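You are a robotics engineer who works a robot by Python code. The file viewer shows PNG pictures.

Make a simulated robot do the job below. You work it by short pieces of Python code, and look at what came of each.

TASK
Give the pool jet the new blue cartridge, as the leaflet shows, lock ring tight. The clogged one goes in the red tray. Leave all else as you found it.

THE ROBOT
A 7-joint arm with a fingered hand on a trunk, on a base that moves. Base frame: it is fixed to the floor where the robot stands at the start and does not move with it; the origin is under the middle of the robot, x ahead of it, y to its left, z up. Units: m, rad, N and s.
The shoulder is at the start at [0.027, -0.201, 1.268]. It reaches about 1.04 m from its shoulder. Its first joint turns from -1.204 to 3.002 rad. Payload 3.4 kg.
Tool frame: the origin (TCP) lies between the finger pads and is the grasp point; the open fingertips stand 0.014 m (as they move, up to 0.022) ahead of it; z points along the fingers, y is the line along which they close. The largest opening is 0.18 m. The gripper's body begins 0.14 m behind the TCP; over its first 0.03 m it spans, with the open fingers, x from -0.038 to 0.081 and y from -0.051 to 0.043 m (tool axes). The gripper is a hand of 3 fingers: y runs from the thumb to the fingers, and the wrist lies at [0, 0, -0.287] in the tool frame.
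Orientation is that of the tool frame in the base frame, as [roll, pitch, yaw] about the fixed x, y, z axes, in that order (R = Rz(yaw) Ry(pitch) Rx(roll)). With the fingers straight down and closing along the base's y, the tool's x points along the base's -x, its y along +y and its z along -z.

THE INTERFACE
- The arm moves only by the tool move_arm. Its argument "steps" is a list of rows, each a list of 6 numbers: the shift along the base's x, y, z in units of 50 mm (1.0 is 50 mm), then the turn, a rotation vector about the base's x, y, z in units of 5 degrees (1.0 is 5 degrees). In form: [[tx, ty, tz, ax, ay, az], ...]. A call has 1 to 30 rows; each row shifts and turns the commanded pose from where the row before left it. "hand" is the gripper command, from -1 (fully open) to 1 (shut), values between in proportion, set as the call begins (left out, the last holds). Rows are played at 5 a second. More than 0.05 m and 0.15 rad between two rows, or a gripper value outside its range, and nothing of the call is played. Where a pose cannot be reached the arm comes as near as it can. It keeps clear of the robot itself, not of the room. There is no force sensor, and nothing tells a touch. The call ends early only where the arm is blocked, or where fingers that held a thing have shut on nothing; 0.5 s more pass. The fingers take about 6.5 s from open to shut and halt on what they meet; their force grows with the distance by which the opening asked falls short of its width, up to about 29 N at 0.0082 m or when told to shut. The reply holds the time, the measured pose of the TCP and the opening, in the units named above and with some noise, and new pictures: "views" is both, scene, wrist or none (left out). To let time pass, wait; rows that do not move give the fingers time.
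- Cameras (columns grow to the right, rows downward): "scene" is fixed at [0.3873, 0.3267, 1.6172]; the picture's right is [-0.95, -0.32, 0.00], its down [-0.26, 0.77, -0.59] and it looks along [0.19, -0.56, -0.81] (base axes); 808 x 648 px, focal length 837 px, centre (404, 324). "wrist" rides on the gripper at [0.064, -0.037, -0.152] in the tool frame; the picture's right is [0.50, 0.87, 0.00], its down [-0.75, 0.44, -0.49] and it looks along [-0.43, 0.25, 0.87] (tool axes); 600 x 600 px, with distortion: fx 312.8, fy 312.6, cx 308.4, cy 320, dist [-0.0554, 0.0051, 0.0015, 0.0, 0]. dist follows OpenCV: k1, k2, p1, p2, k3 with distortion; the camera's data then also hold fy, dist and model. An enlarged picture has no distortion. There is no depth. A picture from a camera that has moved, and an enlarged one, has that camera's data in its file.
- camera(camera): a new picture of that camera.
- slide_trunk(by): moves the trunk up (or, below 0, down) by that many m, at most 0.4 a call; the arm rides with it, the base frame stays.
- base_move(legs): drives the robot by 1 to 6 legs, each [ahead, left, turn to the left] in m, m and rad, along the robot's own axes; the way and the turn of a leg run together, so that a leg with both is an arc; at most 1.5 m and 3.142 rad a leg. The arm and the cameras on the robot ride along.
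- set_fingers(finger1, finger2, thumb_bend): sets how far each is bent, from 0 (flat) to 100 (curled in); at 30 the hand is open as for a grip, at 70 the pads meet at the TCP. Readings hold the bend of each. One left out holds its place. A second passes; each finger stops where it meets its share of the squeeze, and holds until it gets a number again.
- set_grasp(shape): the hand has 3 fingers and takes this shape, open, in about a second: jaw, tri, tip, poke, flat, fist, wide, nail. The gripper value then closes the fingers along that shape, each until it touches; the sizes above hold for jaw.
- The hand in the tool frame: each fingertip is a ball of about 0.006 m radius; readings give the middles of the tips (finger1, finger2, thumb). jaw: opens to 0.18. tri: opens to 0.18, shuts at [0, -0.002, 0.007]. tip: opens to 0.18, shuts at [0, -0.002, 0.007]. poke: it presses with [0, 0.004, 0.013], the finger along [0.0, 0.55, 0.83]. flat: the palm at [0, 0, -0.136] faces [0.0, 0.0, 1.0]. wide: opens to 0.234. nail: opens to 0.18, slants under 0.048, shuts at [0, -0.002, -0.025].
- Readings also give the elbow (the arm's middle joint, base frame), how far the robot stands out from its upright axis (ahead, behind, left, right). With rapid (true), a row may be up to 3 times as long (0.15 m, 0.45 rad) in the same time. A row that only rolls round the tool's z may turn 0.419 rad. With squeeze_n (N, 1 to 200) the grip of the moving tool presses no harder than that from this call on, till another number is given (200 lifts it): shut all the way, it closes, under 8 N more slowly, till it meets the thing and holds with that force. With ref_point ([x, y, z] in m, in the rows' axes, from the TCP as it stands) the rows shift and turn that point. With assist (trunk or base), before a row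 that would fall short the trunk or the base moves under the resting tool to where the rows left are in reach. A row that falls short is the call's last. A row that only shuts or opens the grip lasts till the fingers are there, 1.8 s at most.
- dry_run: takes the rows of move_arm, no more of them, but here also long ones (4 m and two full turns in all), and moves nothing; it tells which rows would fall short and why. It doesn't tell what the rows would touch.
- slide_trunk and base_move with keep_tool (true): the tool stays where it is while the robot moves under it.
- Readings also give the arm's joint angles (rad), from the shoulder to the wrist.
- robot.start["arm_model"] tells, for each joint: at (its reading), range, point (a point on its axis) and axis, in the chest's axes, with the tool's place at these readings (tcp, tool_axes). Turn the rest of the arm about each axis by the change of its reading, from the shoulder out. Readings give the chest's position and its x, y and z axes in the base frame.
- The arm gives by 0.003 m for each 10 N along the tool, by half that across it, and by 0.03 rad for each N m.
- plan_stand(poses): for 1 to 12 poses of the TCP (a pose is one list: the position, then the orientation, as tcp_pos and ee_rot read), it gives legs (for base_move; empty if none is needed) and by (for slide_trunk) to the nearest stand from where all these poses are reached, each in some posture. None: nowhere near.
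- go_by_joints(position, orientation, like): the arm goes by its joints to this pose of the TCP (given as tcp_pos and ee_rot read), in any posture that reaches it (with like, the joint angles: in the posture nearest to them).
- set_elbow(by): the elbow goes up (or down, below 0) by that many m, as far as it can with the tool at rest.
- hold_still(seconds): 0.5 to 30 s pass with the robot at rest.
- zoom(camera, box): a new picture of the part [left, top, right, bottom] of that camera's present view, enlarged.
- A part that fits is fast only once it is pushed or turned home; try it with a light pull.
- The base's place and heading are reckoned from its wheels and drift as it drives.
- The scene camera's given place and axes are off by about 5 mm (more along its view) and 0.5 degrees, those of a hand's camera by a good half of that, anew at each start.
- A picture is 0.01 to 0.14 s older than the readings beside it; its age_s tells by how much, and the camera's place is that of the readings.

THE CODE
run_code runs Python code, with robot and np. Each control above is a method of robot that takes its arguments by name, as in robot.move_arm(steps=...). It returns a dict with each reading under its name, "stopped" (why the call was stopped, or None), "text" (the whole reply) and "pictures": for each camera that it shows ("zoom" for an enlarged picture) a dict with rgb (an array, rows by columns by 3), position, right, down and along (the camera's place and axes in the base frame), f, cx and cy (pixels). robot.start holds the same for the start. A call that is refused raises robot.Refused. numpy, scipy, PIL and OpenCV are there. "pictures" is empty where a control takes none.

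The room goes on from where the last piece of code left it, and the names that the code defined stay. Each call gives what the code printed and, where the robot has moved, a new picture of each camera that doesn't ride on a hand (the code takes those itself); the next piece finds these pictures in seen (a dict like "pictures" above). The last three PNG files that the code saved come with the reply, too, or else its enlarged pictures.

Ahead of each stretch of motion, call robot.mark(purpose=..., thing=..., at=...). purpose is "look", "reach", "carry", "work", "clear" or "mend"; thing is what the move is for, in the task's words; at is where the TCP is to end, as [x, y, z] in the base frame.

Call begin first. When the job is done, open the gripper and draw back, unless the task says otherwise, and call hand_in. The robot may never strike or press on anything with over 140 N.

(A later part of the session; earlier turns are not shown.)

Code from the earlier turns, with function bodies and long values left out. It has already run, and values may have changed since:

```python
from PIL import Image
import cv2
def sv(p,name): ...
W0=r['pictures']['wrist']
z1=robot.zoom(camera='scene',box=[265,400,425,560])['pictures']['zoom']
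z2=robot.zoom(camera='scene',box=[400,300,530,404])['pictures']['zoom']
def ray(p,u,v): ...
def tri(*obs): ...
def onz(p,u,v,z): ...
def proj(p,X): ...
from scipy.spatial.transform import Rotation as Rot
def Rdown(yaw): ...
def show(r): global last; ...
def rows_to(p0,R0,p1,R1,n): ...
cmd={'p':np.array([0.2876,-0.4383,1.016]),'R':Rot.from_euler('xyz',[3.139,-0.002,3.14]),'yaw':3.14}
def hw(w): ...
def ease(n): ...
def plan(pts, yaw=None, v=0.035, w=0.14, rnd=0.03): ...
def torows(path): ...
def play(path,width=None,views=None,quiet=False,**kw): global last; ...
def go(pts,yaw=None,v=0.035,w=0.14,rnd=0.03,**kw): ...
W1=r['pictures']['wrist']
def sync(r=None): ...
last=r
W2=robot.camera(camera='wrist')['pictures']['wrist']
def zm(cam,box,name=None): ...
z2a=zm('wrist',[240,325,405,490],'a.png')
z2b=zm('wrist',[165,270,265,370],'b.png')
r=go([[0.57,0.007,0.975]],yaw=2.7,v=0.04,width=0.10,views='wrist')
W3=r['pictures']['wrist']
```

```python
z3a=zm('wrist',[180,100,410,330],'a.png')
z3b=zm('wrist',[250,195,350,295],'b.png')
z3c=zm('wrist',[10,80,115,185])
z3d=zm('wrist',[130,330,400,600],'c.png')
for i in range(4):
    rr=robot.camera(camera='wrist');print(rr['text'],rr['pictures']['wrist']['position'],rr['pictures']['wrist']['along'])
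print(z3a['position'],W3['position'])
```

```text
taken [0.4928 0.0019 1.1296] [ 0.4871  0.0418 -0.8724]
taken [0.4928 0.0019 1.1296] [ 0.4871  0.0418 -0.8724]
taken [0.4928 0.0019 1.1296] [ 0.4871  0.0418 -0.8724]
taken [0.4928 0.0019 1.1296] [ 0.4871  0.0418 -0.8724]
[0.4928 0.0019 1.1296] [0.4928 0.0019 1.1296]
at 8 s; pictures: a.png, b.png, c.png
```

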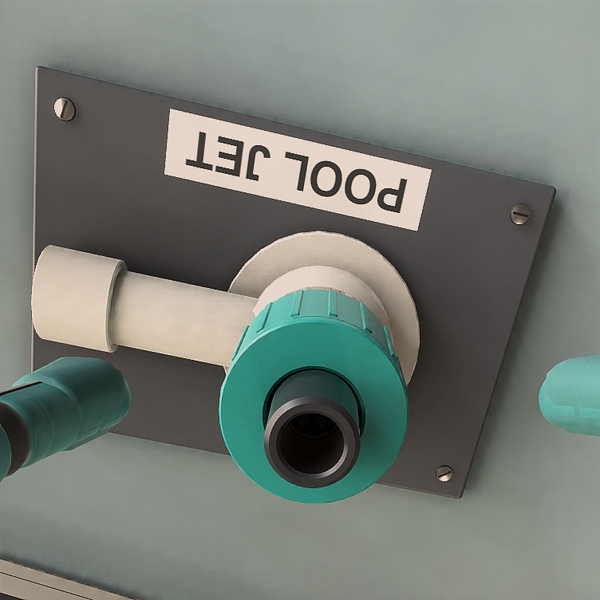

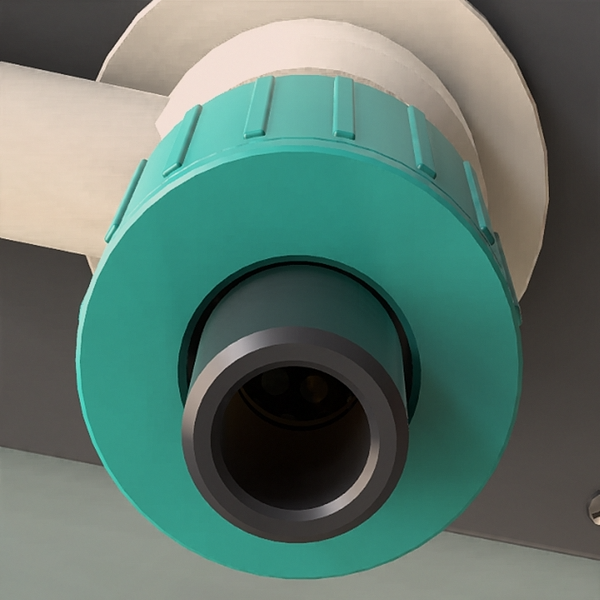

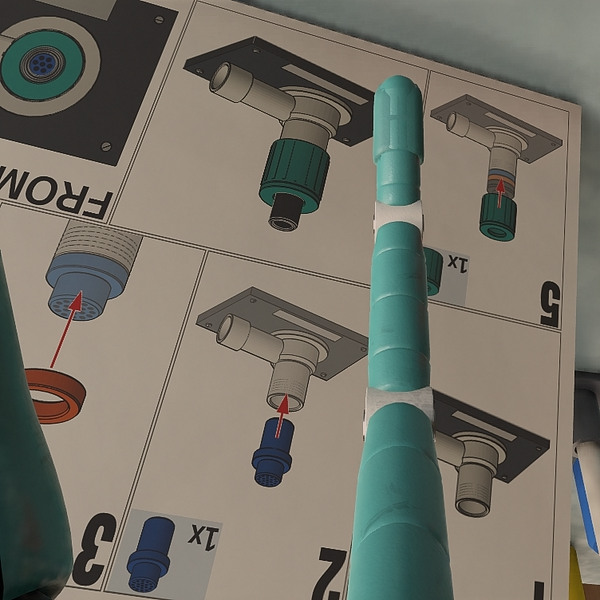

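```python
from scipy.optimize import least_squares
def circ(p,uvs,z):
    P=np.array([onz(p,u,v,z)[:2] for u,v in uvs])
    A=np.c_[2*P,np.ones(len(P))];s=np.linalg.lstsq(A,(P**2).sum(1),rcond=None)[0]
    R=np.sqrt(s[2]+s[0]**2+s[1]**2)
    return np.array([s[0],s[1],2*R,np.std(np.linalg.norm(P-s[:2],axis=1))])
def draw(p,circles,name,scale=1):
    im=p['rgb'].copy()
    for (x,y,z,D) in circles:
        t=np.linspace(0,2*np.pi,72)
        for u,v in proj(p,np.c_[x+D/2*np.cos(t),y+D/2*np.sin(t),np.full(72,z)]):
            cv2.circle(im,(int(round(u)),int(round(v))),1,(255,0,0),-1)
    Image.fromarray(im).save(name)
print('noz',tri((z1,330,204),(z3b,295.5,437)),tri((z2a,355,544),(z3b,295.5,437)),tri((z1,330,204),(z2a,355,544),(z3b,295.5,437)))
print('screwB',tri((z1,756,193),(z3a,65,109)),tri((z2a,222,79),(z3a,65,109)))
print('screwD',tri((z2a,534,268),(z3a,520,214)))
print('screwC',tri((z1,71,588),(z3a,444,473)))
for z in [0.885,0.89,0.895,0.9]:
    print(z,circ(z1,[(214,255),(338,146),(463,258),(338,368)],z),circ(z3b,[(78,360),(300,150),(522,360),(300,578)],z))
for z in [0.785,0.79,0.795]:
    print('flange',z,circ(z1,[(202,435),(526,440),(365,586),(250,545),(482,540)],z),circ(z3a,[(325,231),(420,325),(240,275),(392,258)],z))
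for z in [0.83,0.84,0.85]:
    print('ring bottom',z,circ(z1,[(262,422),(300,447),(350,457),(400,447),(440,415)],z),circ(z3b,[(200,103),(305,74),(415,108),(470,165),(150,155)],z))
sv(z3c,'a.png')
```

```text
noz (array([0.5724, 0.0017, 0.9111]), [0.000908167312412363, 0.0009081673124125704]) (array([0.5682, 0.0021, 0.9192]), [0.00038432840683848404, 0.0003843284068386225]) (array([0.5705, 0.0033, 0.9168]), [0.0014530756174236906, 0.0008676464279731681, 0.0018186346248464658])
screwB (array([ 0.495 , -0.0997,  0.783 ]), [0.002769512406381606, 0.002769512406381528]) (array([ 0.4924, -0.0981,  0.7927]), [0.000468278662285556, 0.00046827866228555987])
screwD (array([0.5131, 0.077 , 0.7908]), [0.00031895267564640016, 0.00031895267564643626])
screwC (array([0.6285, 0.0651, 0.7819]), [0.0010556484593418336, 0.0010556484593419017])
0.885 [0.5732 0.0012 0.0589 0.0002] [0.5721 0.0019 0.0603 0.0001]
0.89 [0.572  0.0035 0.0585 0.0002] [0.5705 0.0019 0.059  0.0001]
0.895 [0.5707 0.0057 0.0581 0.0002] [0.5688 0.0019 0.0578 0.0001]
0.9 [0.5694 0.0079 0.0577 0.0002] [0.5672 0.0019 0.0566 0.0001]
flange 0.785 [0.573  0.0019 0.0851 0.0005] [0.5682 0.003  0.0842 0.0003]
flange 0.79 [0.5719 0.0039 0.0846 0.0005] [0.5671 0.0029 0.083  0.0003]
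flange 0.795 [0.5708 0.0058 0.0841 0.0005] [0.566  0.0029 0.0818 0.0003]
ring bottom 0.83 [0.5741 0.0002 0.0578 0.0002] [0.5727 0.0018 0.0622 0.0001]
ring bottom 0.84 [0.5718 0.0043 0.057  0.0002] [0.5701 0.0018 0.0601 0.0001]
ring bottom 0.85 [0.5694 0.0085 0.0563 0.0002] [0.5674 0.0018 0.058  0.0001]
at 8 s; pictures: a.png
```

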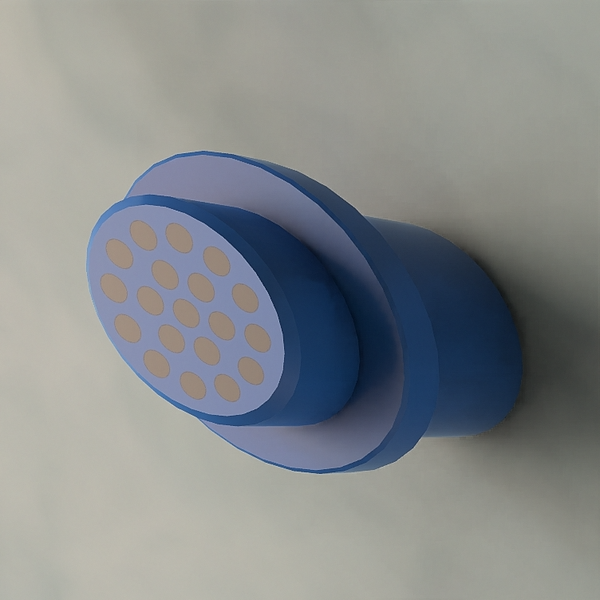

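```python
def tips(r=None):
    r=r or last
    return np.array(r['tcp_pos'])+Rot.from_euler('xyz',r['ee_rot']).apply(np.array(r['fingertips']))
def drawtips(p,name,extra=[]):
    im=p['rgb'].copy()
    for X in tips():
        u,v=proj(p,X)[0];d=(X-p['position'])@p['along']
        cv2.circle(im,(int(round(u)),int(round(v))),int(round(0.006/d*p['f'])),(255,0,0),1)
    for X in extra:
        u,v=proj(p,X)[0];cv2.drawMarker(im,(int(round(u)),int(round(v))),(255,255,0),cv2.MARKER_CROSS,10)
    Image.fromarray(im).save(name)
p=zm('wrist',[180,190,440,450]);drawtips(p,'a.png',[np.array(last['tcp_pos']),np.r_[last['tcp_pos'][:2],0.919]])
p=zm('scene',[200,330,420,520]);drawtips(p,'b.png')
print(tri((z2b,290.5,370),(z3c,186,313)))
```

```text
(array([ 0.4954, -0.2194,  0.8442]), [0.000622157222949349, 0.0006221572229494605])
at 8 s; pictures: a.png, b.png
```

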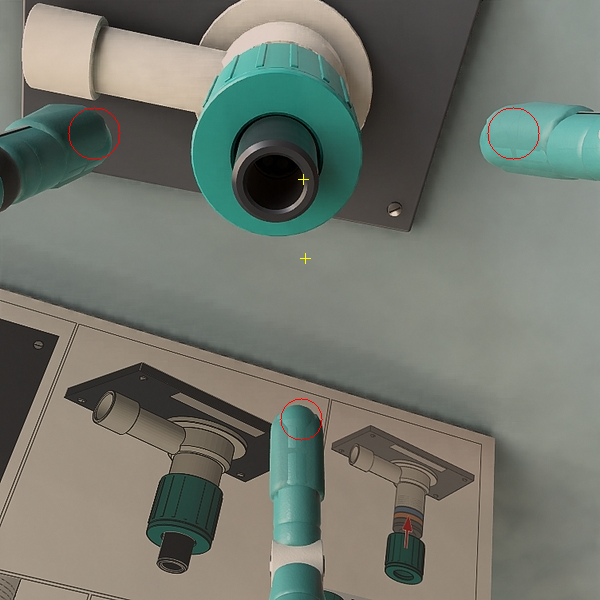

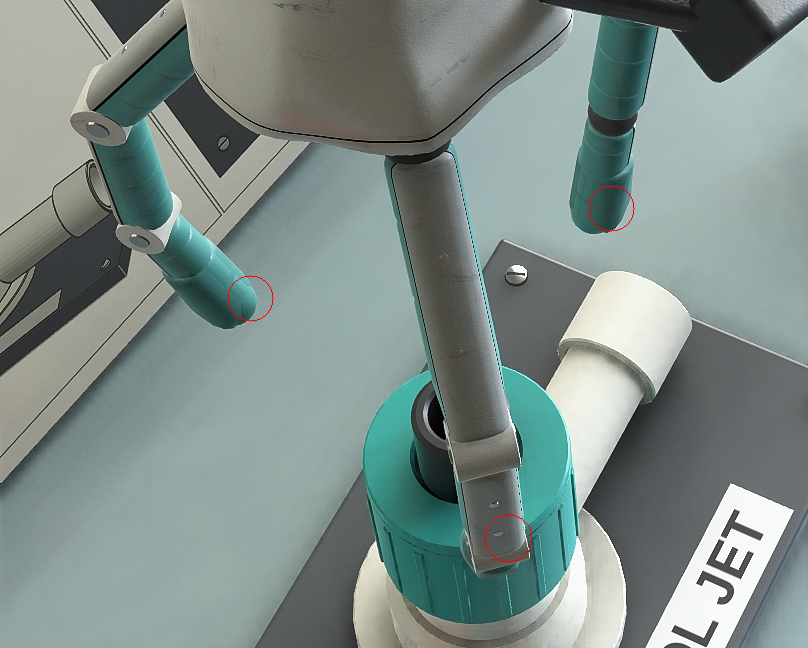

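```python
sync()
J=np.array([0.568,0.0035])
robot.mark(purpose='reach',thing='lock ring',at=[*J,0.883])
r=go([[*J,0.94],[*J,0.883]],yaw=2.42,v=0.02,width=0.078,views='wrist')
print(r['text'])
p=zm('wrist',[180,190,440,450]);z4a=p;drawtips(p,'a.png',[np.array(last['tcp_pos']),np.r_[last['tcp_pos'][:2],0.919]])
p=zm('scene',[240,400,420,560]);drawtips(p,'b.png')
```

```text
{'t': 10.1, 'stopped': None, 'tcp_pos': [0.5705, 0.0024, 0.884], 'ee_rot': [3.141, 0.0, 2.417], 'gripper_width': 0.0771, 'bend': [53.0, 53.0, 53.0], 'fingertips': [[0.0388, 0.022, 0.0082], [-0.0396, 0.0222, 0.0079], [-0.0007, -0.0444, 0.007]], 'joint angles': [-0.988, 2.524, 0.391, 1.66, -1.031, 0.789, 2.833], 'elbow': [0.3555, -0.1592, 1.4105]}
t: 10.1
tcp_pos: [0.5705, 0.0024, 0.884]
ee_rot: [3.141, 0.0, 2.417]
gripper_width: 0.0771
shape: jaw
bend: [53.0, 53.0, 53.0]
fingertips: [[0.0388, 0.022, 0.0082], [-0.0396, 0.0222, 0.0079], [-0.0007, -0.0444, 0.007]]
joint angles: [-0.988, 2.524, 0.391, 1.66, -1.031, 0.789, 2.833]
elbow: [0.3555, -0.1592, 1.4105]
joints allow a turn about the tool's z of: [0.175, -5.934]
trunk travel left (down, up): [-0.374, 0.168]
robot x, y, heading: [0.0434, 0.253, -0.002]
stands out: [0.621, 0.283, 0.271, 0.504]
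chest position: [0.0542, 0.2503, 1.2674]
chest axes: [[0.9996, -0.0014, -0.0274], [0.0015, 1.0, 0.0044], [0.0274, -0.0045, 0.9996]]
at 10 s; pictures: scene, a.png, b.png
```

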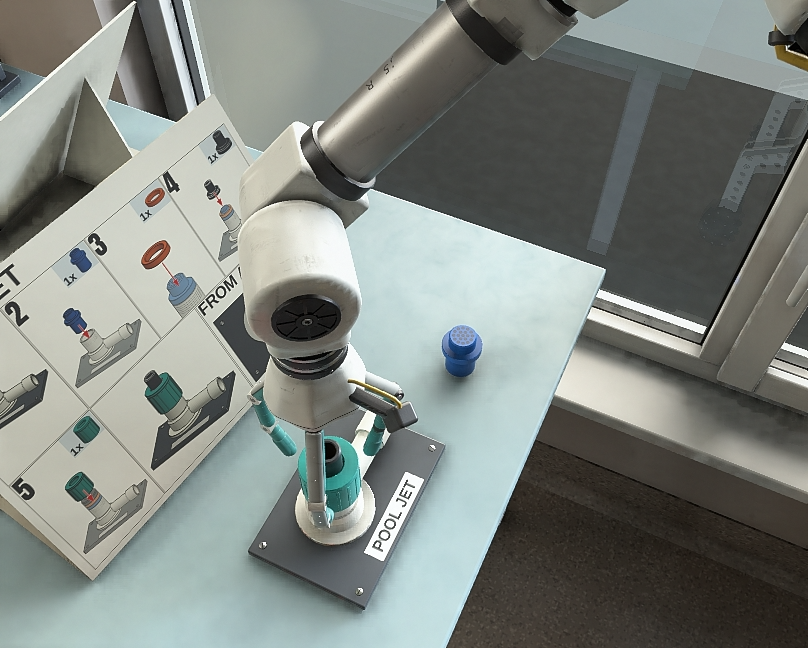

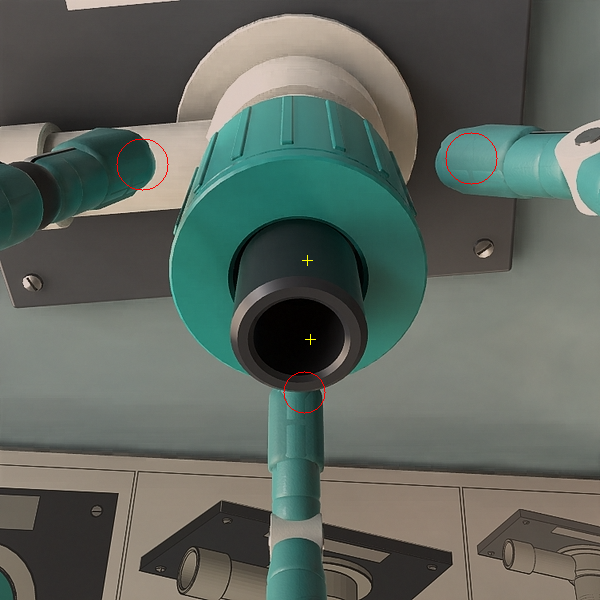

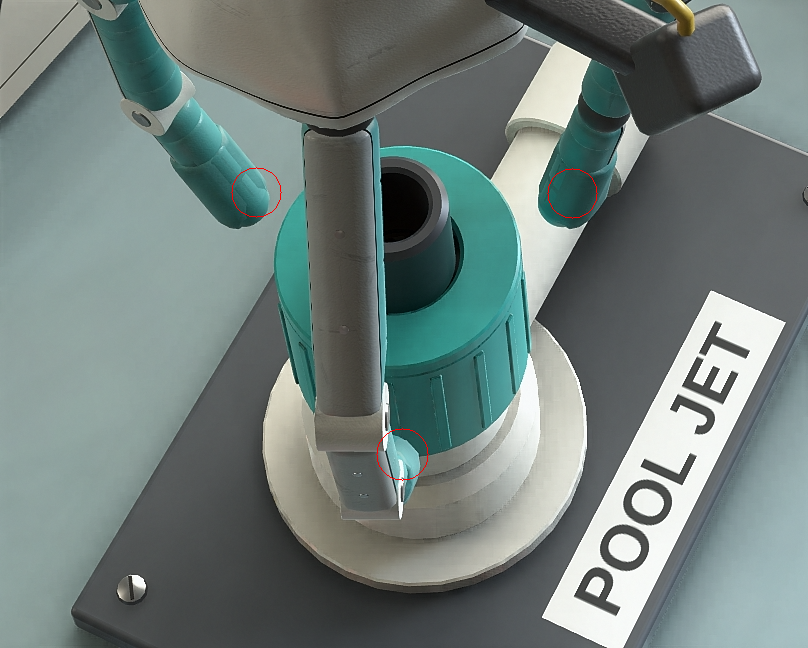

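```python
def camR(p): return np.array([p['right'],p['down'],p['along']]).T
tilt=np.arcsin(0.4905)
e=np.array([-np.sqrt(3)/2,0.5,0]);CR=np.array([[0.5,np.sqrt(3)/2,0],e*np.cos(tilt)-np.array([0,0,1])*np.sin(tilt),e*np.sin(tilt)+np.array([0,0,1])*np.cos(tilt)]).T
CP=np.array([0.064,-0.037,-0.152])
def tcp_from(p):
    R=Rot.from_matrix(camR(p)@CR.T);return p['position']-R.apply(CP),R.as_euler('xyz')
for p in [W0,W1,W2,z2a,W3,r['pictures']['wrist'],z4a]: print(tcp_from(p))
print('noz',tri((z3b,295.5,437),(z4a,299,335)),tri((z2a,355,544),(z3b,295.5,437),(z4a,299,335)))
for z in [0.893,0.895,0.897,0.899]:
    print(z,circ(z4a,[(169,276),(298,157),(426,276),(220,362),(375,364)],z),circ(z3b,[(78,360),(300,150),(522,360),(300,578)],z))
z4b=zm('wrist',[240,220,380,370],'a.png')
```

```text
(array([ 0.2861, -0.4389,  1.0172]), array([ 3.1396,  0.001 , -3.1413]))
(array([ 0.2847, -0.4337,  1.0186]), array([ 3.1387, -0.0016, -3.1415]))
(array([ 0.3279, -0.1809,  1.0176]), array([ 3.1389, -0.0014, -3.1416]))
(array([ 0.3279, -0.1809,  1.0176]), array([ 3.1389, -0.0014, -3.1416]))
(array([0.5662, 0.0082, 0.9775]), array([-3.1407, -0.0017,  2.7036]))
(array([0.569, 0.   , 0.885]), array([3.1375, 0.005 , 2.4153]))
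(array([0.569, 0.   , 0.885]), array([3.1375, 0.005 , 2.4153]))
noz (array([0.5669, 0.0014, 0.9229]), [0.0005105828527302727, 0.0005105828527303119]) (array([0.5678, 0.0015, 0.9201]), [0.0008658100111801419, 0.0005034141608338339, 0.0009386075831487537])
0.893 [ 0.5711 -0.      0.0592  0.0002] [0.5695 0.0019 0.0583 0.0001]
0.895 [0.5701 0.0002 0.0583 0.0002] [0.5688 0.0019 0.0578 0.0001]
0.897 [0.569  0.0004 0.0575 0.0002] [0.5682 0.0019 0.0573 0.0001]
0.899 [0.568  0.0006 0.0567 0.0002] [0.5676 0.0019 0.0568 0.0001]
at 10 s; pictures: a.png
```

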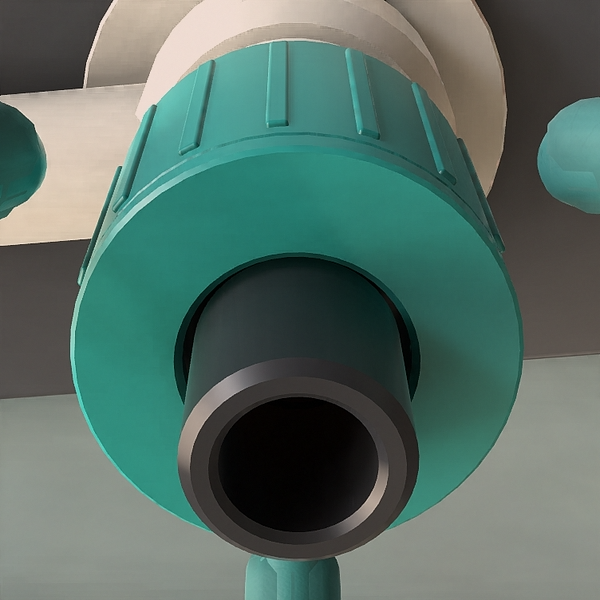

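```python
def stay(n=1): return [(cmd['p'].copy(),cmd['yaw'])]*n
def centre(r=None):
    r=r or last
    P=np.array(r['fingertips'])[:,:2]
    s=np.linalg.solve(np.c_[2*P,np.ones(3)],(P**2).sum(1));R=np.sqrt(s[2]+s[0]**2+s[1]**2)
    b=Rot.from_euler('xyz',r['ee_rot']).apply([s[0],s[1],0])
    print('centre tool',s[:2],'base off',b[:2],'abs',np.array(r['tcp_pos'])[:2]+b[:2],'D',round(2*R-0.012,4))
    return b[:2]
r=play(stay(1),width=0.04,squeeze_n=200);centre()
z5a=zm('wrist',[180,190,440,450],'a.png')
```

```text
{'t': 11.3, 'stopped': None, 'tcp_pos': [0.5686, 0.0023, 0.8828], 'ee_rot': [3.139, 0.001, 2.414], 'gripper_width': 0.0542, 'bend': [59.0, 60.0, 57.0], 'fingertips': [[0.0272, 0.0181, 0.007], [-0.0262, 0.0145, 0.0056], [0.0001, -0.0315, 0.0062]], 'joint angles': [-0.99, 2.522, 0.389, 1.66, -1.031, 0.787, 2.834], 'elbow': [0.3548, -0.1591, 1.4117]}
centre tool [ 0.0016 -0.0001] base off [-0.0013  0.001 ] abs [0.5673 0.0033] D 0.0508
at 11 s; pictures: scene, a.png
```

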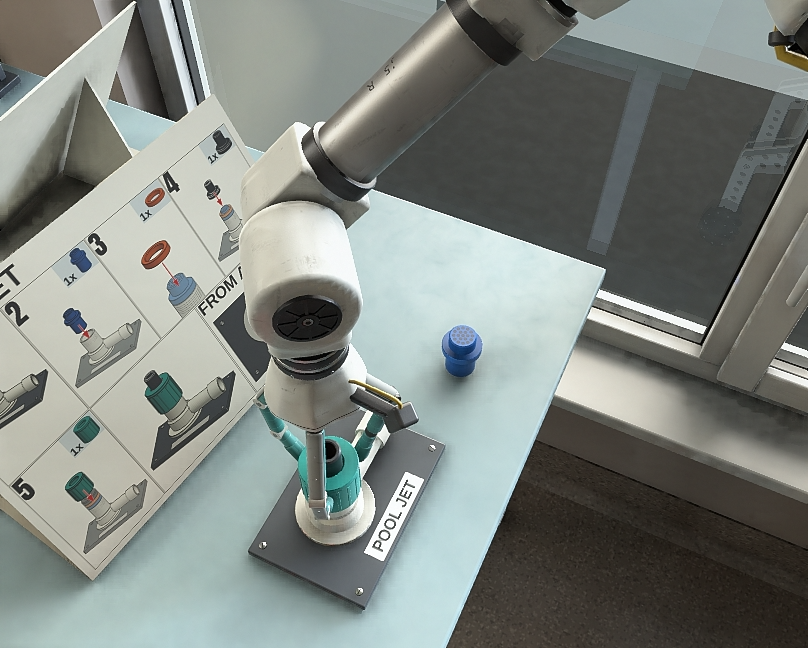

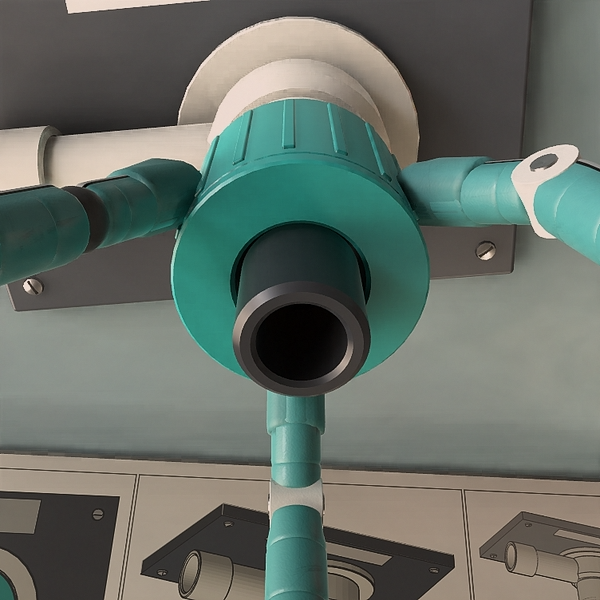

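```python
robot.mark(purpose='work',thing='lock ring',at=[*J,0.886])
r=go([cmd['p']+[-0.0008,0.0006,0.0004]],yaw=cmd['yaw']+0.9,w=0.13);centre()
z6a=zm('wrist',[180,190,440,450],'a.png')
p=zm('scene',[240,400,420,560],'b.png')
```

```text
{'t': 13.8, 'stopped': None, 'tcp_pos': [0.5713, 0.0047, 0.8835], 'ee_rot': [3.134, 0.007, -2.966], 'gripper_width': 0.054, 'bend': [58.0, 60.0, 57.0], 'fingertips': [[0.0296, 0.0163, 0.0072], [-0.024, 0.0167, 0.0061], [0.0001, -0.0315, 0.0062]], 'joint angles': [-1.047, 2.442, 0.52, 1.649, -1.148, 0.873, 1.983], 'elbow': [0.3493, -0.1823, 1.3913]}
centre tool [ 0.0027 -0.0001] base off [-0.0026 -0.0006] abs [0.5687 0.0041] D 0.051
at 14 s; pictures: scene, a.png, b.png
```

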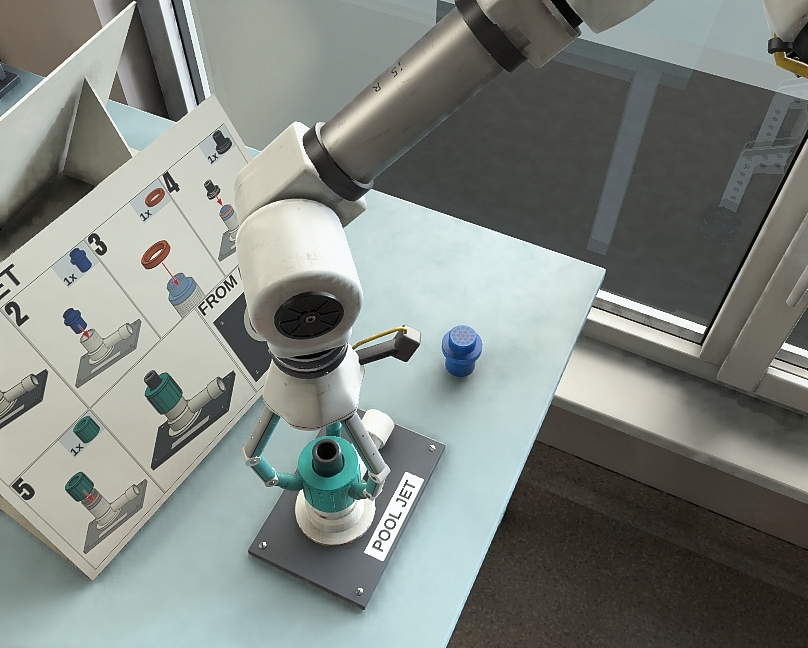

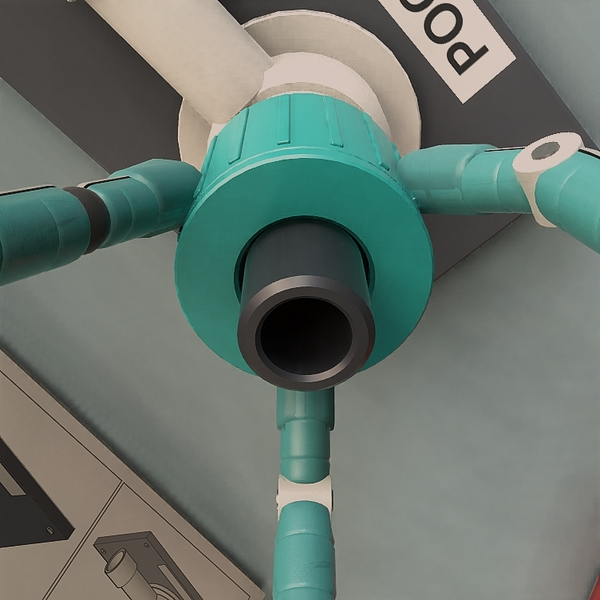

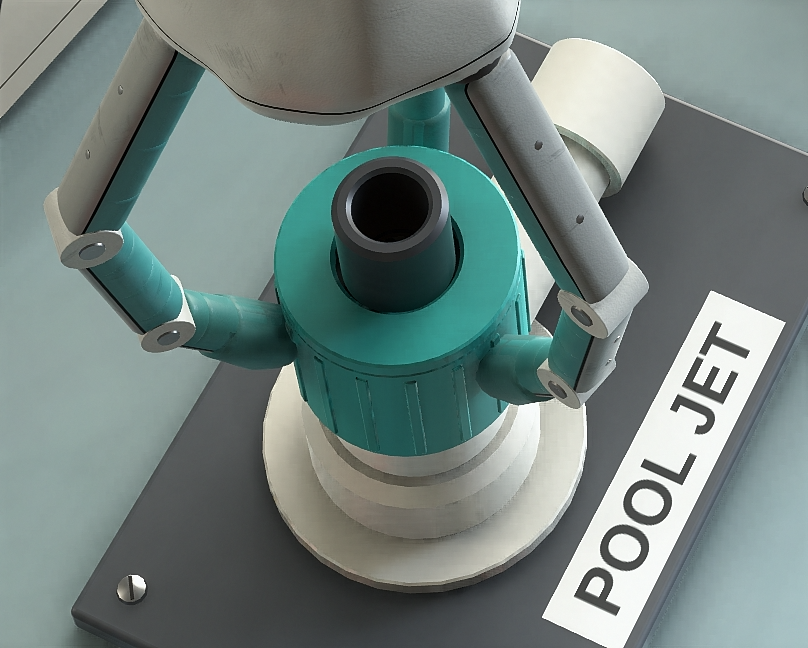

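```python
SB=[265,410,395,530]
sA=zm('scene',SB,'a.png')
r=go([cmd['p']+[-0.0005,0,0.0012]],yaw=cmd['yaw']+2*np.pi/3,w=0.148);centre()
z7a=zm('wrist',[180,190,440,450],'c.png')
sB=zm('scene',SB,'b.png')
```

```text
{'t': 17.6, 'stopped': None, 'tcp_pos': [0.5671, 0.0038, 0.8852], 'ee_rot': [3.139, 0.011, -0.867], 'gripper_width': 0.054, 'bend': [59.0, 60.0, 57.0], 'fingertips': [[0.0276, 0.0178, 0.0066], [-0.0257, 0.0146, 0.0059], [0.0001, -0.0315, 0.0062]], 'joint angles': [-1.133, 2.365, 0.682, 1.635, -1.255, 0.991, -0.077], 'elbow': [0.3445, -0.2012, 1.3598]}
centre tool [ 0.0019 -0.0002] base off [ 0.0014 -0.0013] abs [0.5685 0.0025] D 0.0507
at 18 s; pictures: scene, a.png, c.png, b.png
```

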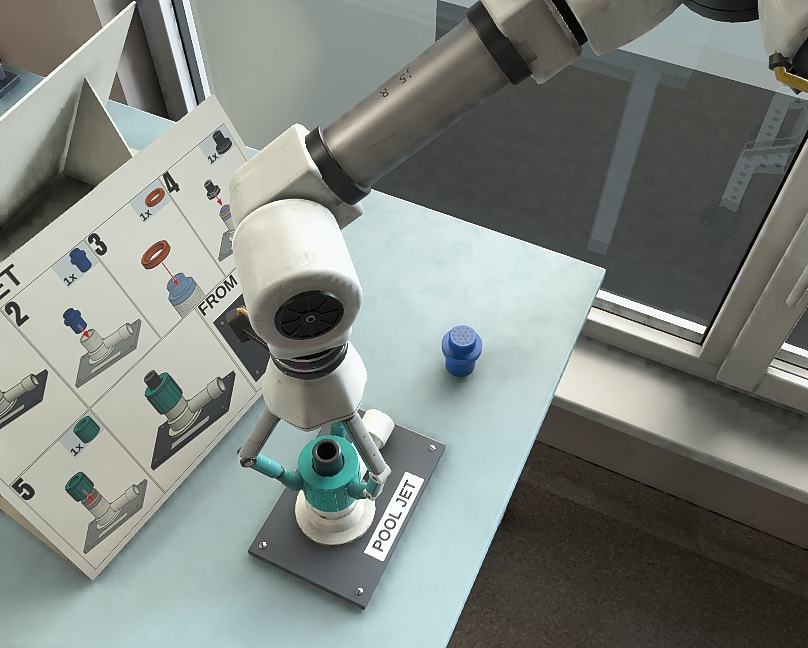

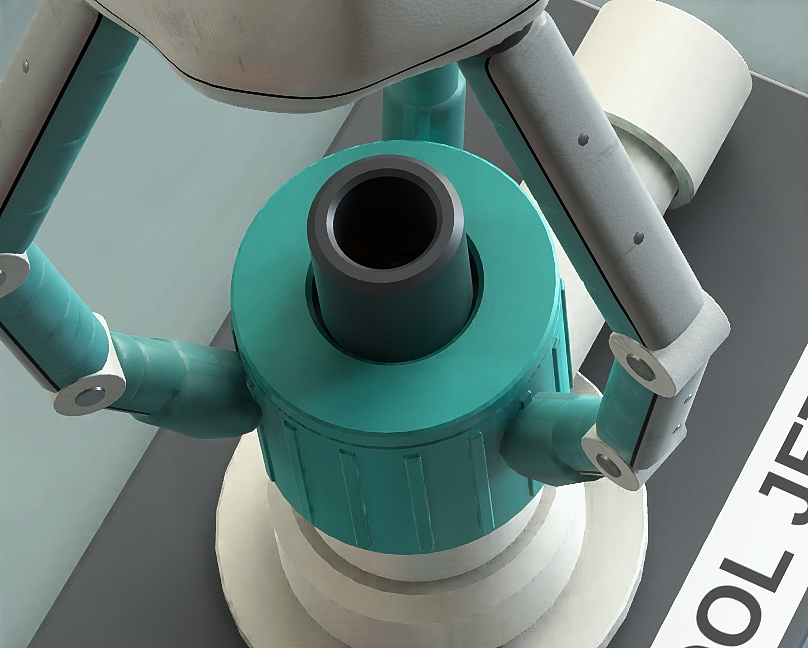

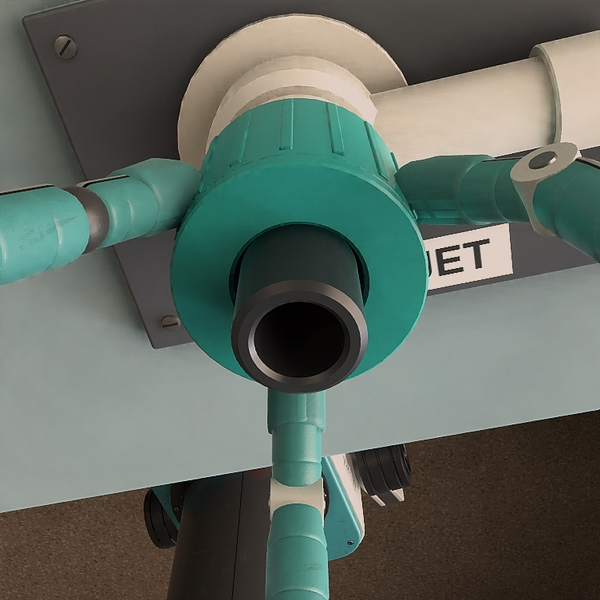

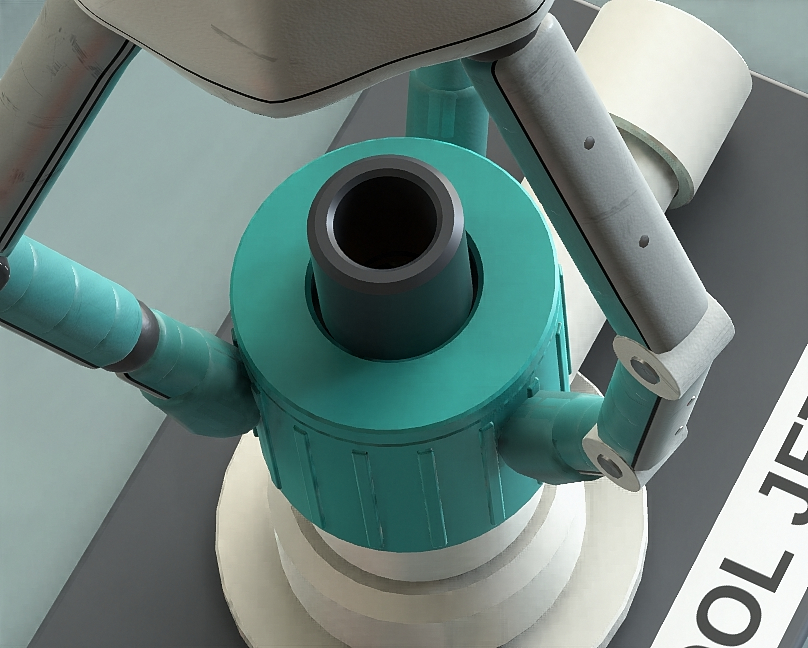

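```python
r=go([cmd['p']+[0,0,0.0016]],yaw=cmd['yaw']+2.75,w=0.148);centre()
z8a=zm('wrist',[180,190,440,450],'a.png')
sC=zm('scene',SB,'b.png');print(r['text'],cmd)
```

```text
{'t': 22.7, 'stopped': None, 'tcp_pos': [0.5688, 0.0013, 0.886], 'ee_rot': [3.139, 0.003, 1.878], 'gripper_width': 0.0546, 'bend': [59.0, 60.0, 57.0], 'fingertips': [[0.0269, 0.0157, 0.0055], [-0.0256, 0.0148, 0.0056], [0.0, -0.0321, 0.0055]], 'joint angles': [-1.134, 2.361, 0.7, 1.642, -1.286, 1.002, -2.798], 'elbow': [0.3445, -0.2012, 1.3598]}
centre tool [ 0.0009 -0.0012] base off [-0.0014  0.0005] abs [0.5674 0.0018] D 0.0499
t: 22.7
tcp_pos: [0.5688, 0.0013, 0.886]
ee_rot: [3.139, 0.003, 1.878]
gripper_width: 0.0546
shape: jaw
bend: [59.0, 60.0, 57.0]
fingertips: [[0.0269, 0.0157, 0.0055], [-0.0256, 0.0148, 0.0056], [0.0, -0.0321, 0.0055]]
joint angles: [-1.134, 2.361, 0.7, 1.642, -1.286, 1.002, -2.798]
elbow: [0.3445, -0.2012, 1.3598]
joints allow a turn about the tool's z of: [5.934, -0.175]
trunk travel left (down, up): [-0.374, 0.168]
robot x, y, heading: [0.0434, 0.253, -0.002]
stands out: [0.626, 0.284, 0.271, 0.551]
chest position: [0.053, 0.2484, 1.269]
chest axes: [[0.9996, -0.0014, -0.0277], [0.0015, 1.0, 0.0055], [0.0277, -0.0055, 0.9996]] {'p': array([0.5667, 0.0041, 0.8862]), 'R': Rotation.from_matrix(array([[-0.3055,  0.9522,  0.    ],
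                            [ 0.9522,  0.3055,  0.    ],
                            [-0.    ,  0.    , -1.    ]])), 'yaw': np.float64(8.164395102393195)}
at 23 s; pictures: scene, a.png, b.png
```

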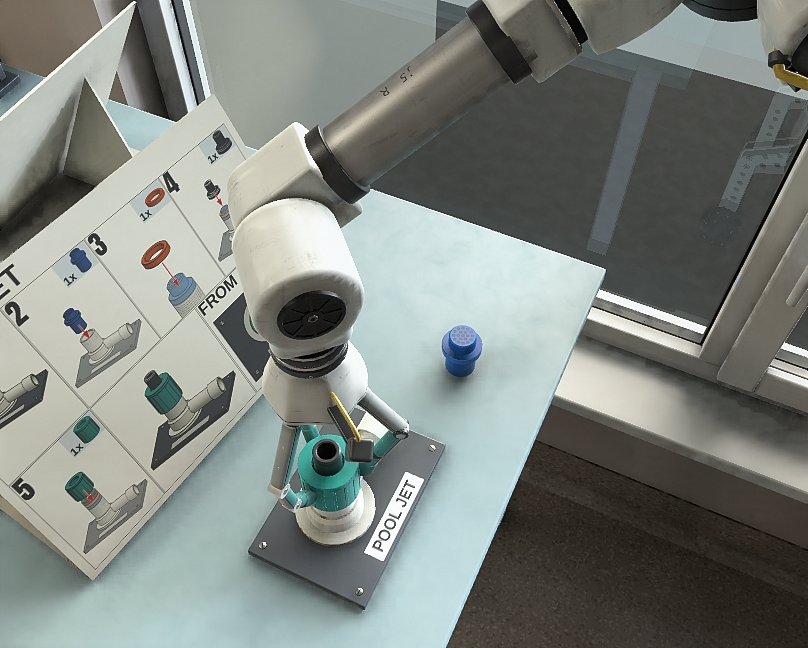

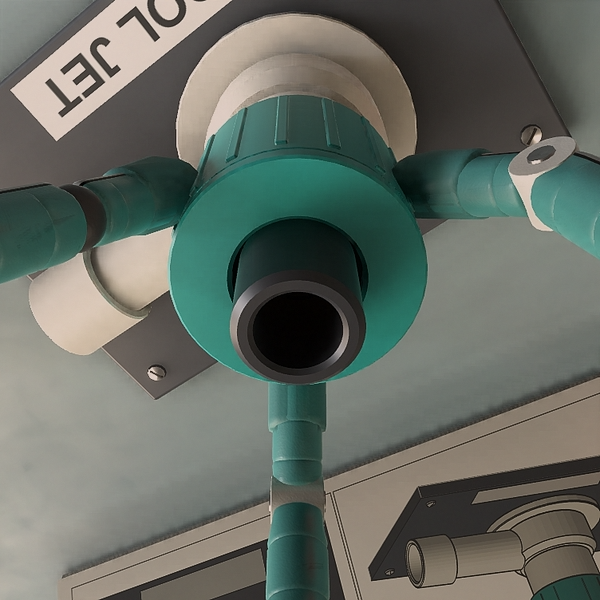

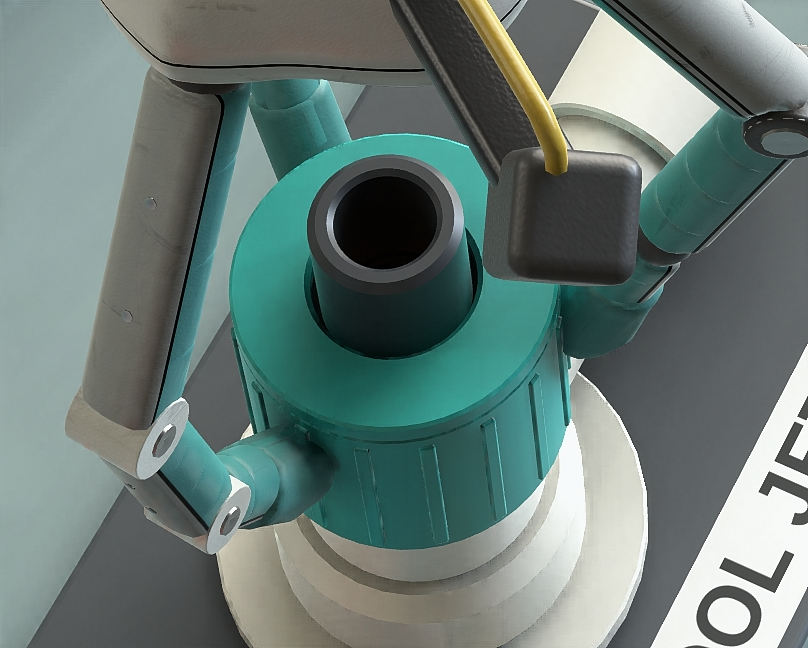

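```python
r=go([cmd['p']+[0,0,0.003]]);centre()
sD=zm('scene',SB,'b.png')
def ringedge(p,u0=380,u1=420):
    im=p['rgb'].astype(float)[:,u0:u1].mean(1)
    red=im[:,0]
    g=np.gradient(red)
    lo=500+np.argmax(g[500:570]);w=g[lo-3:lo+4];return (np.arange(lo-3,lo+4)*w).sum()/w.sum()
print([ringedge(s) for s in (sA,sB,sC,sD)], proj(sA,[[0.57,0.035,0.85],[0.57,0.035,0.851]]))
```

```text
{'t': 23.1, 'stopped': None, 'tcp_pos': [0.5687, 0.0012, 0.8864], 'ee_rot': [-3.14, 0.004, 1.879], 'gripper_width': 0.0543, 'bend': [59.0, 60.0, 57.0], 'fingertips': [[0.0269, 0.0157, 0.0055], [-0.0256, 0.0148, 0.0056], [0.0, -0.0321, 0.0055]], 'joint angles': [-1.133, 2.36, 0.698, 1.646, -1.285, 1.004, -2.801], 'elbow': [0.3436, -0.2046, 1.3639]}
centre tool [ 0.0009 -0.0012] base off [-0.0014  0.0005] abs [0.5673 0.0017] D 0.0499
[np.float64(553.7151335311572), np.float64(551.499059645352), np.float64(548.6109049386241), np.float64(548.6084709260588)] [[359.4825 539.2524]
 [359.0428 536.9842]]
at 23 s; pictures: scene, b.png
```

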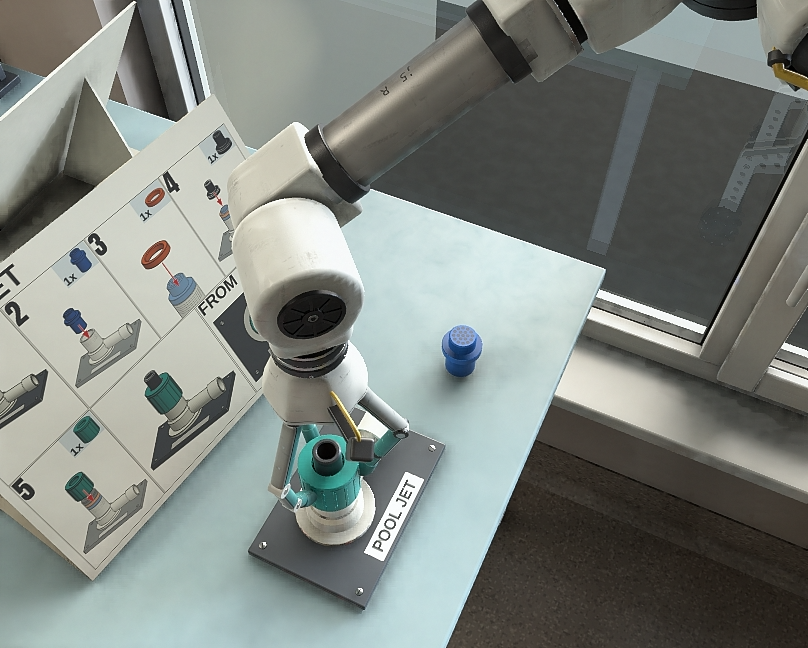

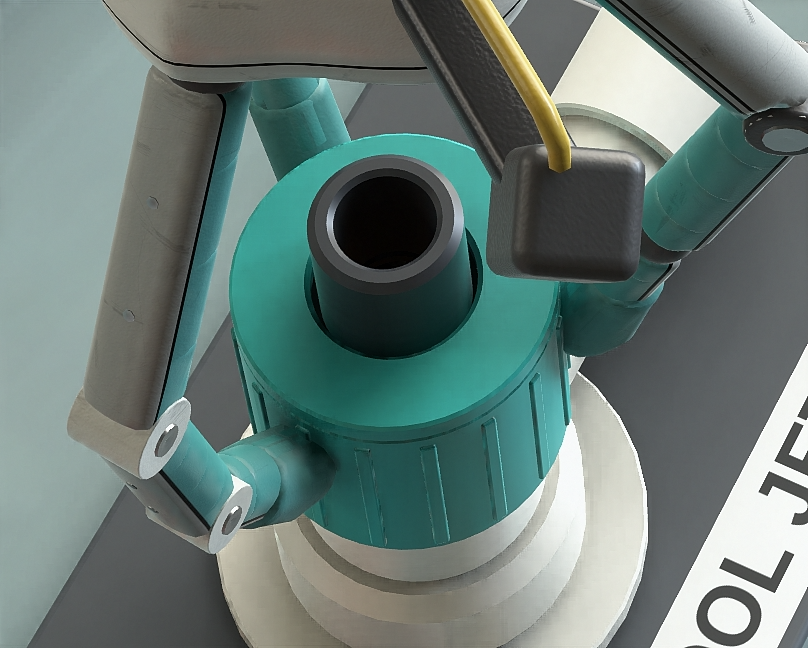

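```python
tgt=cmd['p']+[0,0,-0.003]
r=play([(tgt,cmd['yaw'])]*4,width=0.072)
r=go([cmd['p']],yaw=cmd['yaw']-5.6,w=0.40)
r=play(stay(1),width=0.04);centre()
sE=zm('scene',SB,'a.png');print(ringedge(sE))
```

```text
{'t': 24.2, 'stopped': None, 'tcp_pos': [0.5692, 0.0016, 0.8885], 'ee_rot': [-3.14, 0.002, 1.879], 'gripper_width': 0.0732, 'bend': [54.0, 54.0, 53.0], 'fingertips': [[0.0354, 0.0216, 0.0075], [-0.0361, 0.0213, 0.007], [0.0001, -0.0428, 0.007]], 'joint angles': [-1.133, 2.361, 0.702, 1.641, -1.279, 1.005, -2.806], 'elbow': [0.3457, -0.203, 1.3632]}
{'t': 28.2, 'stopped': None, 'tcp_pos': [0.5688, 0.0027, 0.8873], 'ee_rot': [3.139, 0.005, 2.56], 'gripper_width': 0.072, 'bend': [54.0, 54.0, 54.0], 'fingertips': [[0.0354, 0.0216, 0.0075], [-0.0361, 0.0213, 0.007], [0.0005, -0.0415, 0.0067]], 'joint angles': [-0.97, 2.534, 0.367, 1.665, -1.007, 0.775, 2.674], 'elbow': [0.3549, -0.1564, 1.4173]}
{'t': 29.3, 'stopped': None, 'tcp_pos': [0.5688, 0.0015, 0.8861], 'ee_rot': [3.138, 0.003, 2.562], 'gripper_width': 0.0533, 'bend': [58.0, 59.0, 58.0], 'fingertips': [[0.029, 0.0173, 0.0063], [-0.0264, 0.0159, 0.0065], [0.0007, -0.0309, 0.0061]], 'joint angles': [-0.972, 2.532, 0.367, 1.667, -1.007, 0.773, 2.67], 'elbow': [0.3579, -0.1565, 1.4175]}
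centre tool [0.0017 0.0009] base off [-0.0009  0.0017] abs [0.5679 0.0032] D 0.0517
544.7337278106506
at 29 s; pictures: scene, a.png
```

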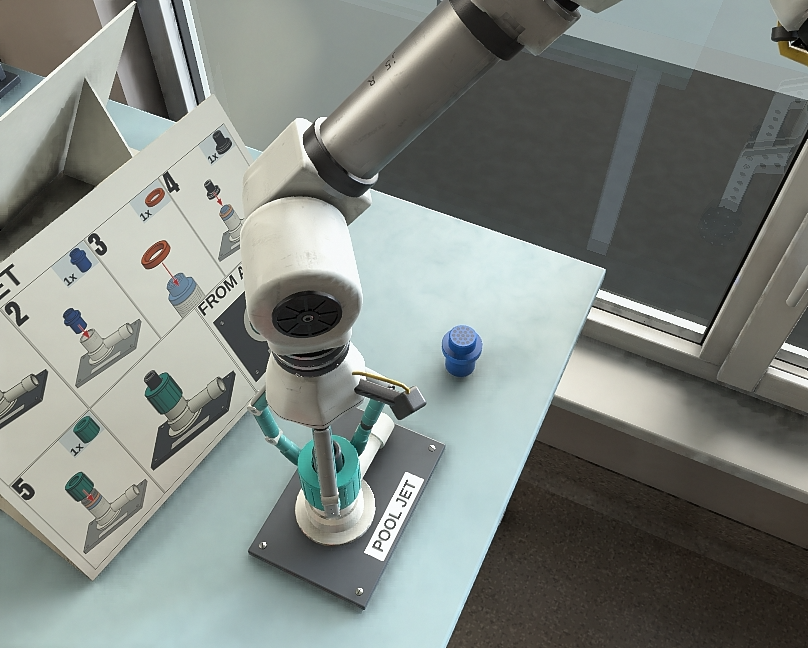

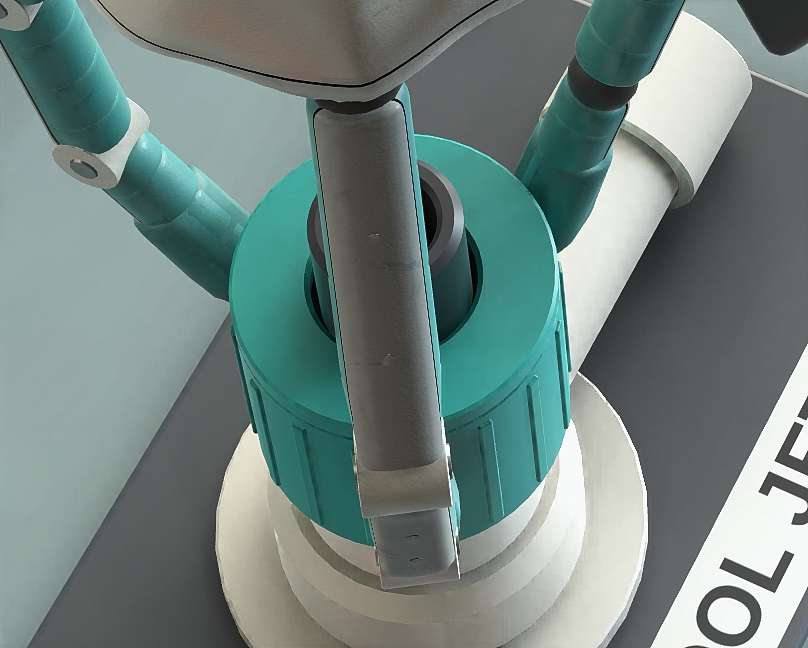

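```python
r=go([cmd['p']+[0,0,0.0014+0.002]],yaw=cmd['yaw']+2.85,w=0.148);centre()
sF=zm('scene',SB,'a.png');print(ringedge(sF),'expected if threaded',548.61-2.85*1.055)
p=zm('wrist',[180,190,440,450],'b.png')
```

```text
{'t': 34.4, 'stopped': None, 'tcp_pos': [0.567, 0.0035, 0.888], 'ee_rot': [3.138, 0.008, -0.865], 'gripper_width': 0.0538, 'bend': [59.0, 59.0, 57.0], 'fingertips': [[0.0278, 0.0149, 0.0071], [-0.0274, 0.0144, 0.0076], [0.0007, -0.0309, 0.0061]], 'joint angles': [-1.115, 2.367, 0.67, 1.642, -1.25, 0.99, -0.077], 'elbow': [0.3408, -0.2008, 1.3637]}
centre tool [0.0003 0.0002] base off [ 0.     -0.0004] abs [0.567  0.0031] D 0.0503
545.5069232899475 expected if threaded 545.60325
at 34 s; pictures: scene, a.png, b.png
```

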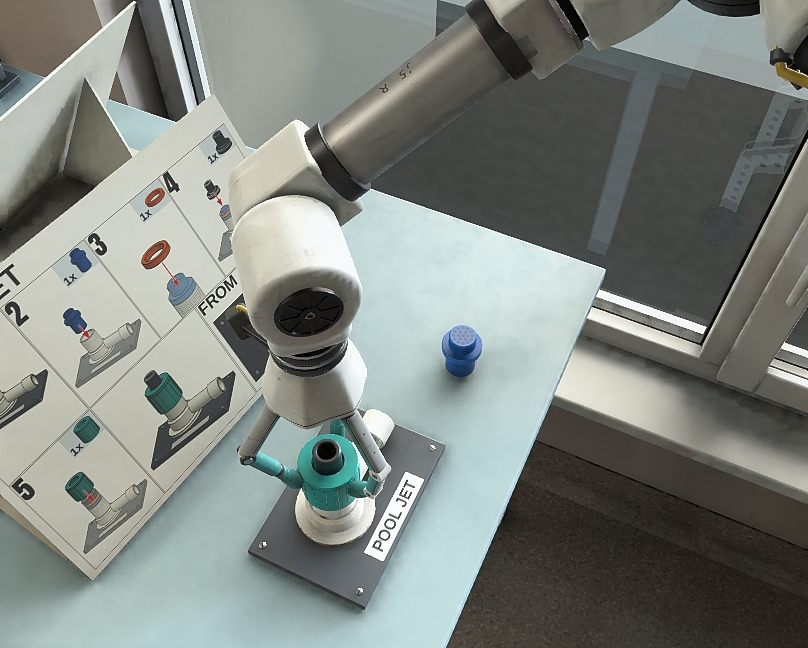

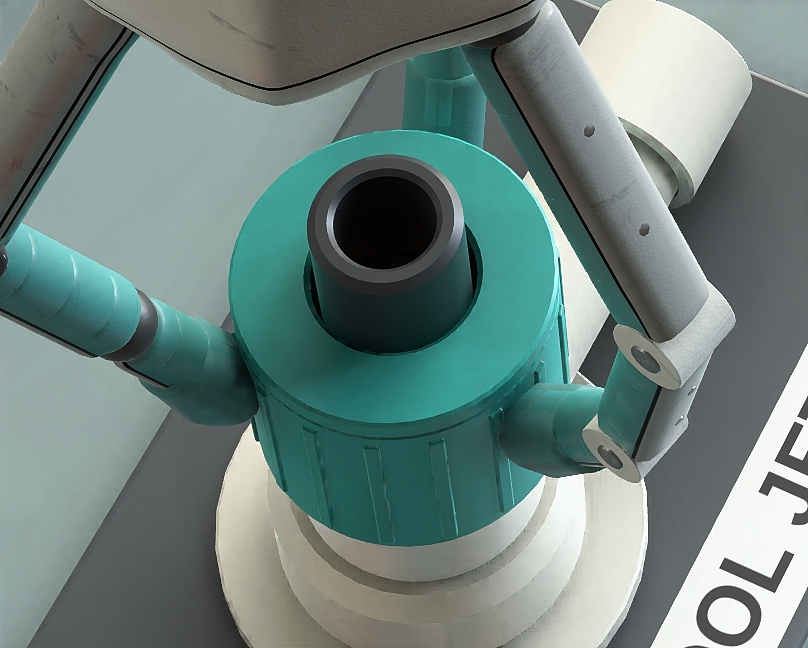

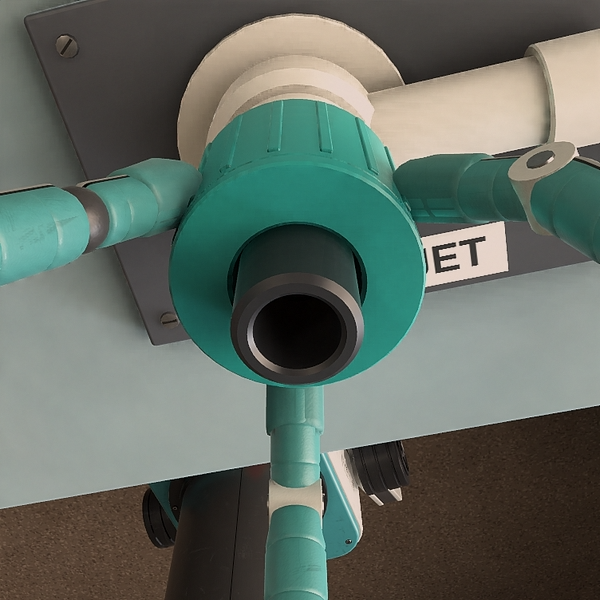

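```python
r=go([cmd['p']+[0,0,0.0014]],yaw=cmd['yaw']+2.75,w=0.148);centre()
sG=zm('scene',SB,'a.png');print(ringedge(sG),'expected if threaded',545.5-2.75*1.06)
p=zm('wrist',[180,190,440,450],'b.png')
```

```text
{'t': 39.5, 'stopped': None, 'tcp_pos': [0.5677, 0.0008, 0.8889], 'ee_rot': [3.14, 0.002, 1.879], 'gripper_width': 0.0541, 'bend': [58.0, 60.0, 57.0], 'fingertips': [[0.0293, 0.0153, 0.0063], [-0.0264, 0.015, 0.0054], [0.0007, -0.0312, 0.0054]], 'joint angles': [-1.147, 2.34, 0.74, 1.648, -1.307, 1.033, -2.794], 'elbow': [0.3394, -0.2064, 1.3571]}
centre tool [0.0015 0.0003] base off [-0.0001  0.0016] abs [0.5676 0.0024] D 0.0511
542.6389090381547 expected if threaded 542.585
at 39 s; pictures: scene, a.png, b.png
```

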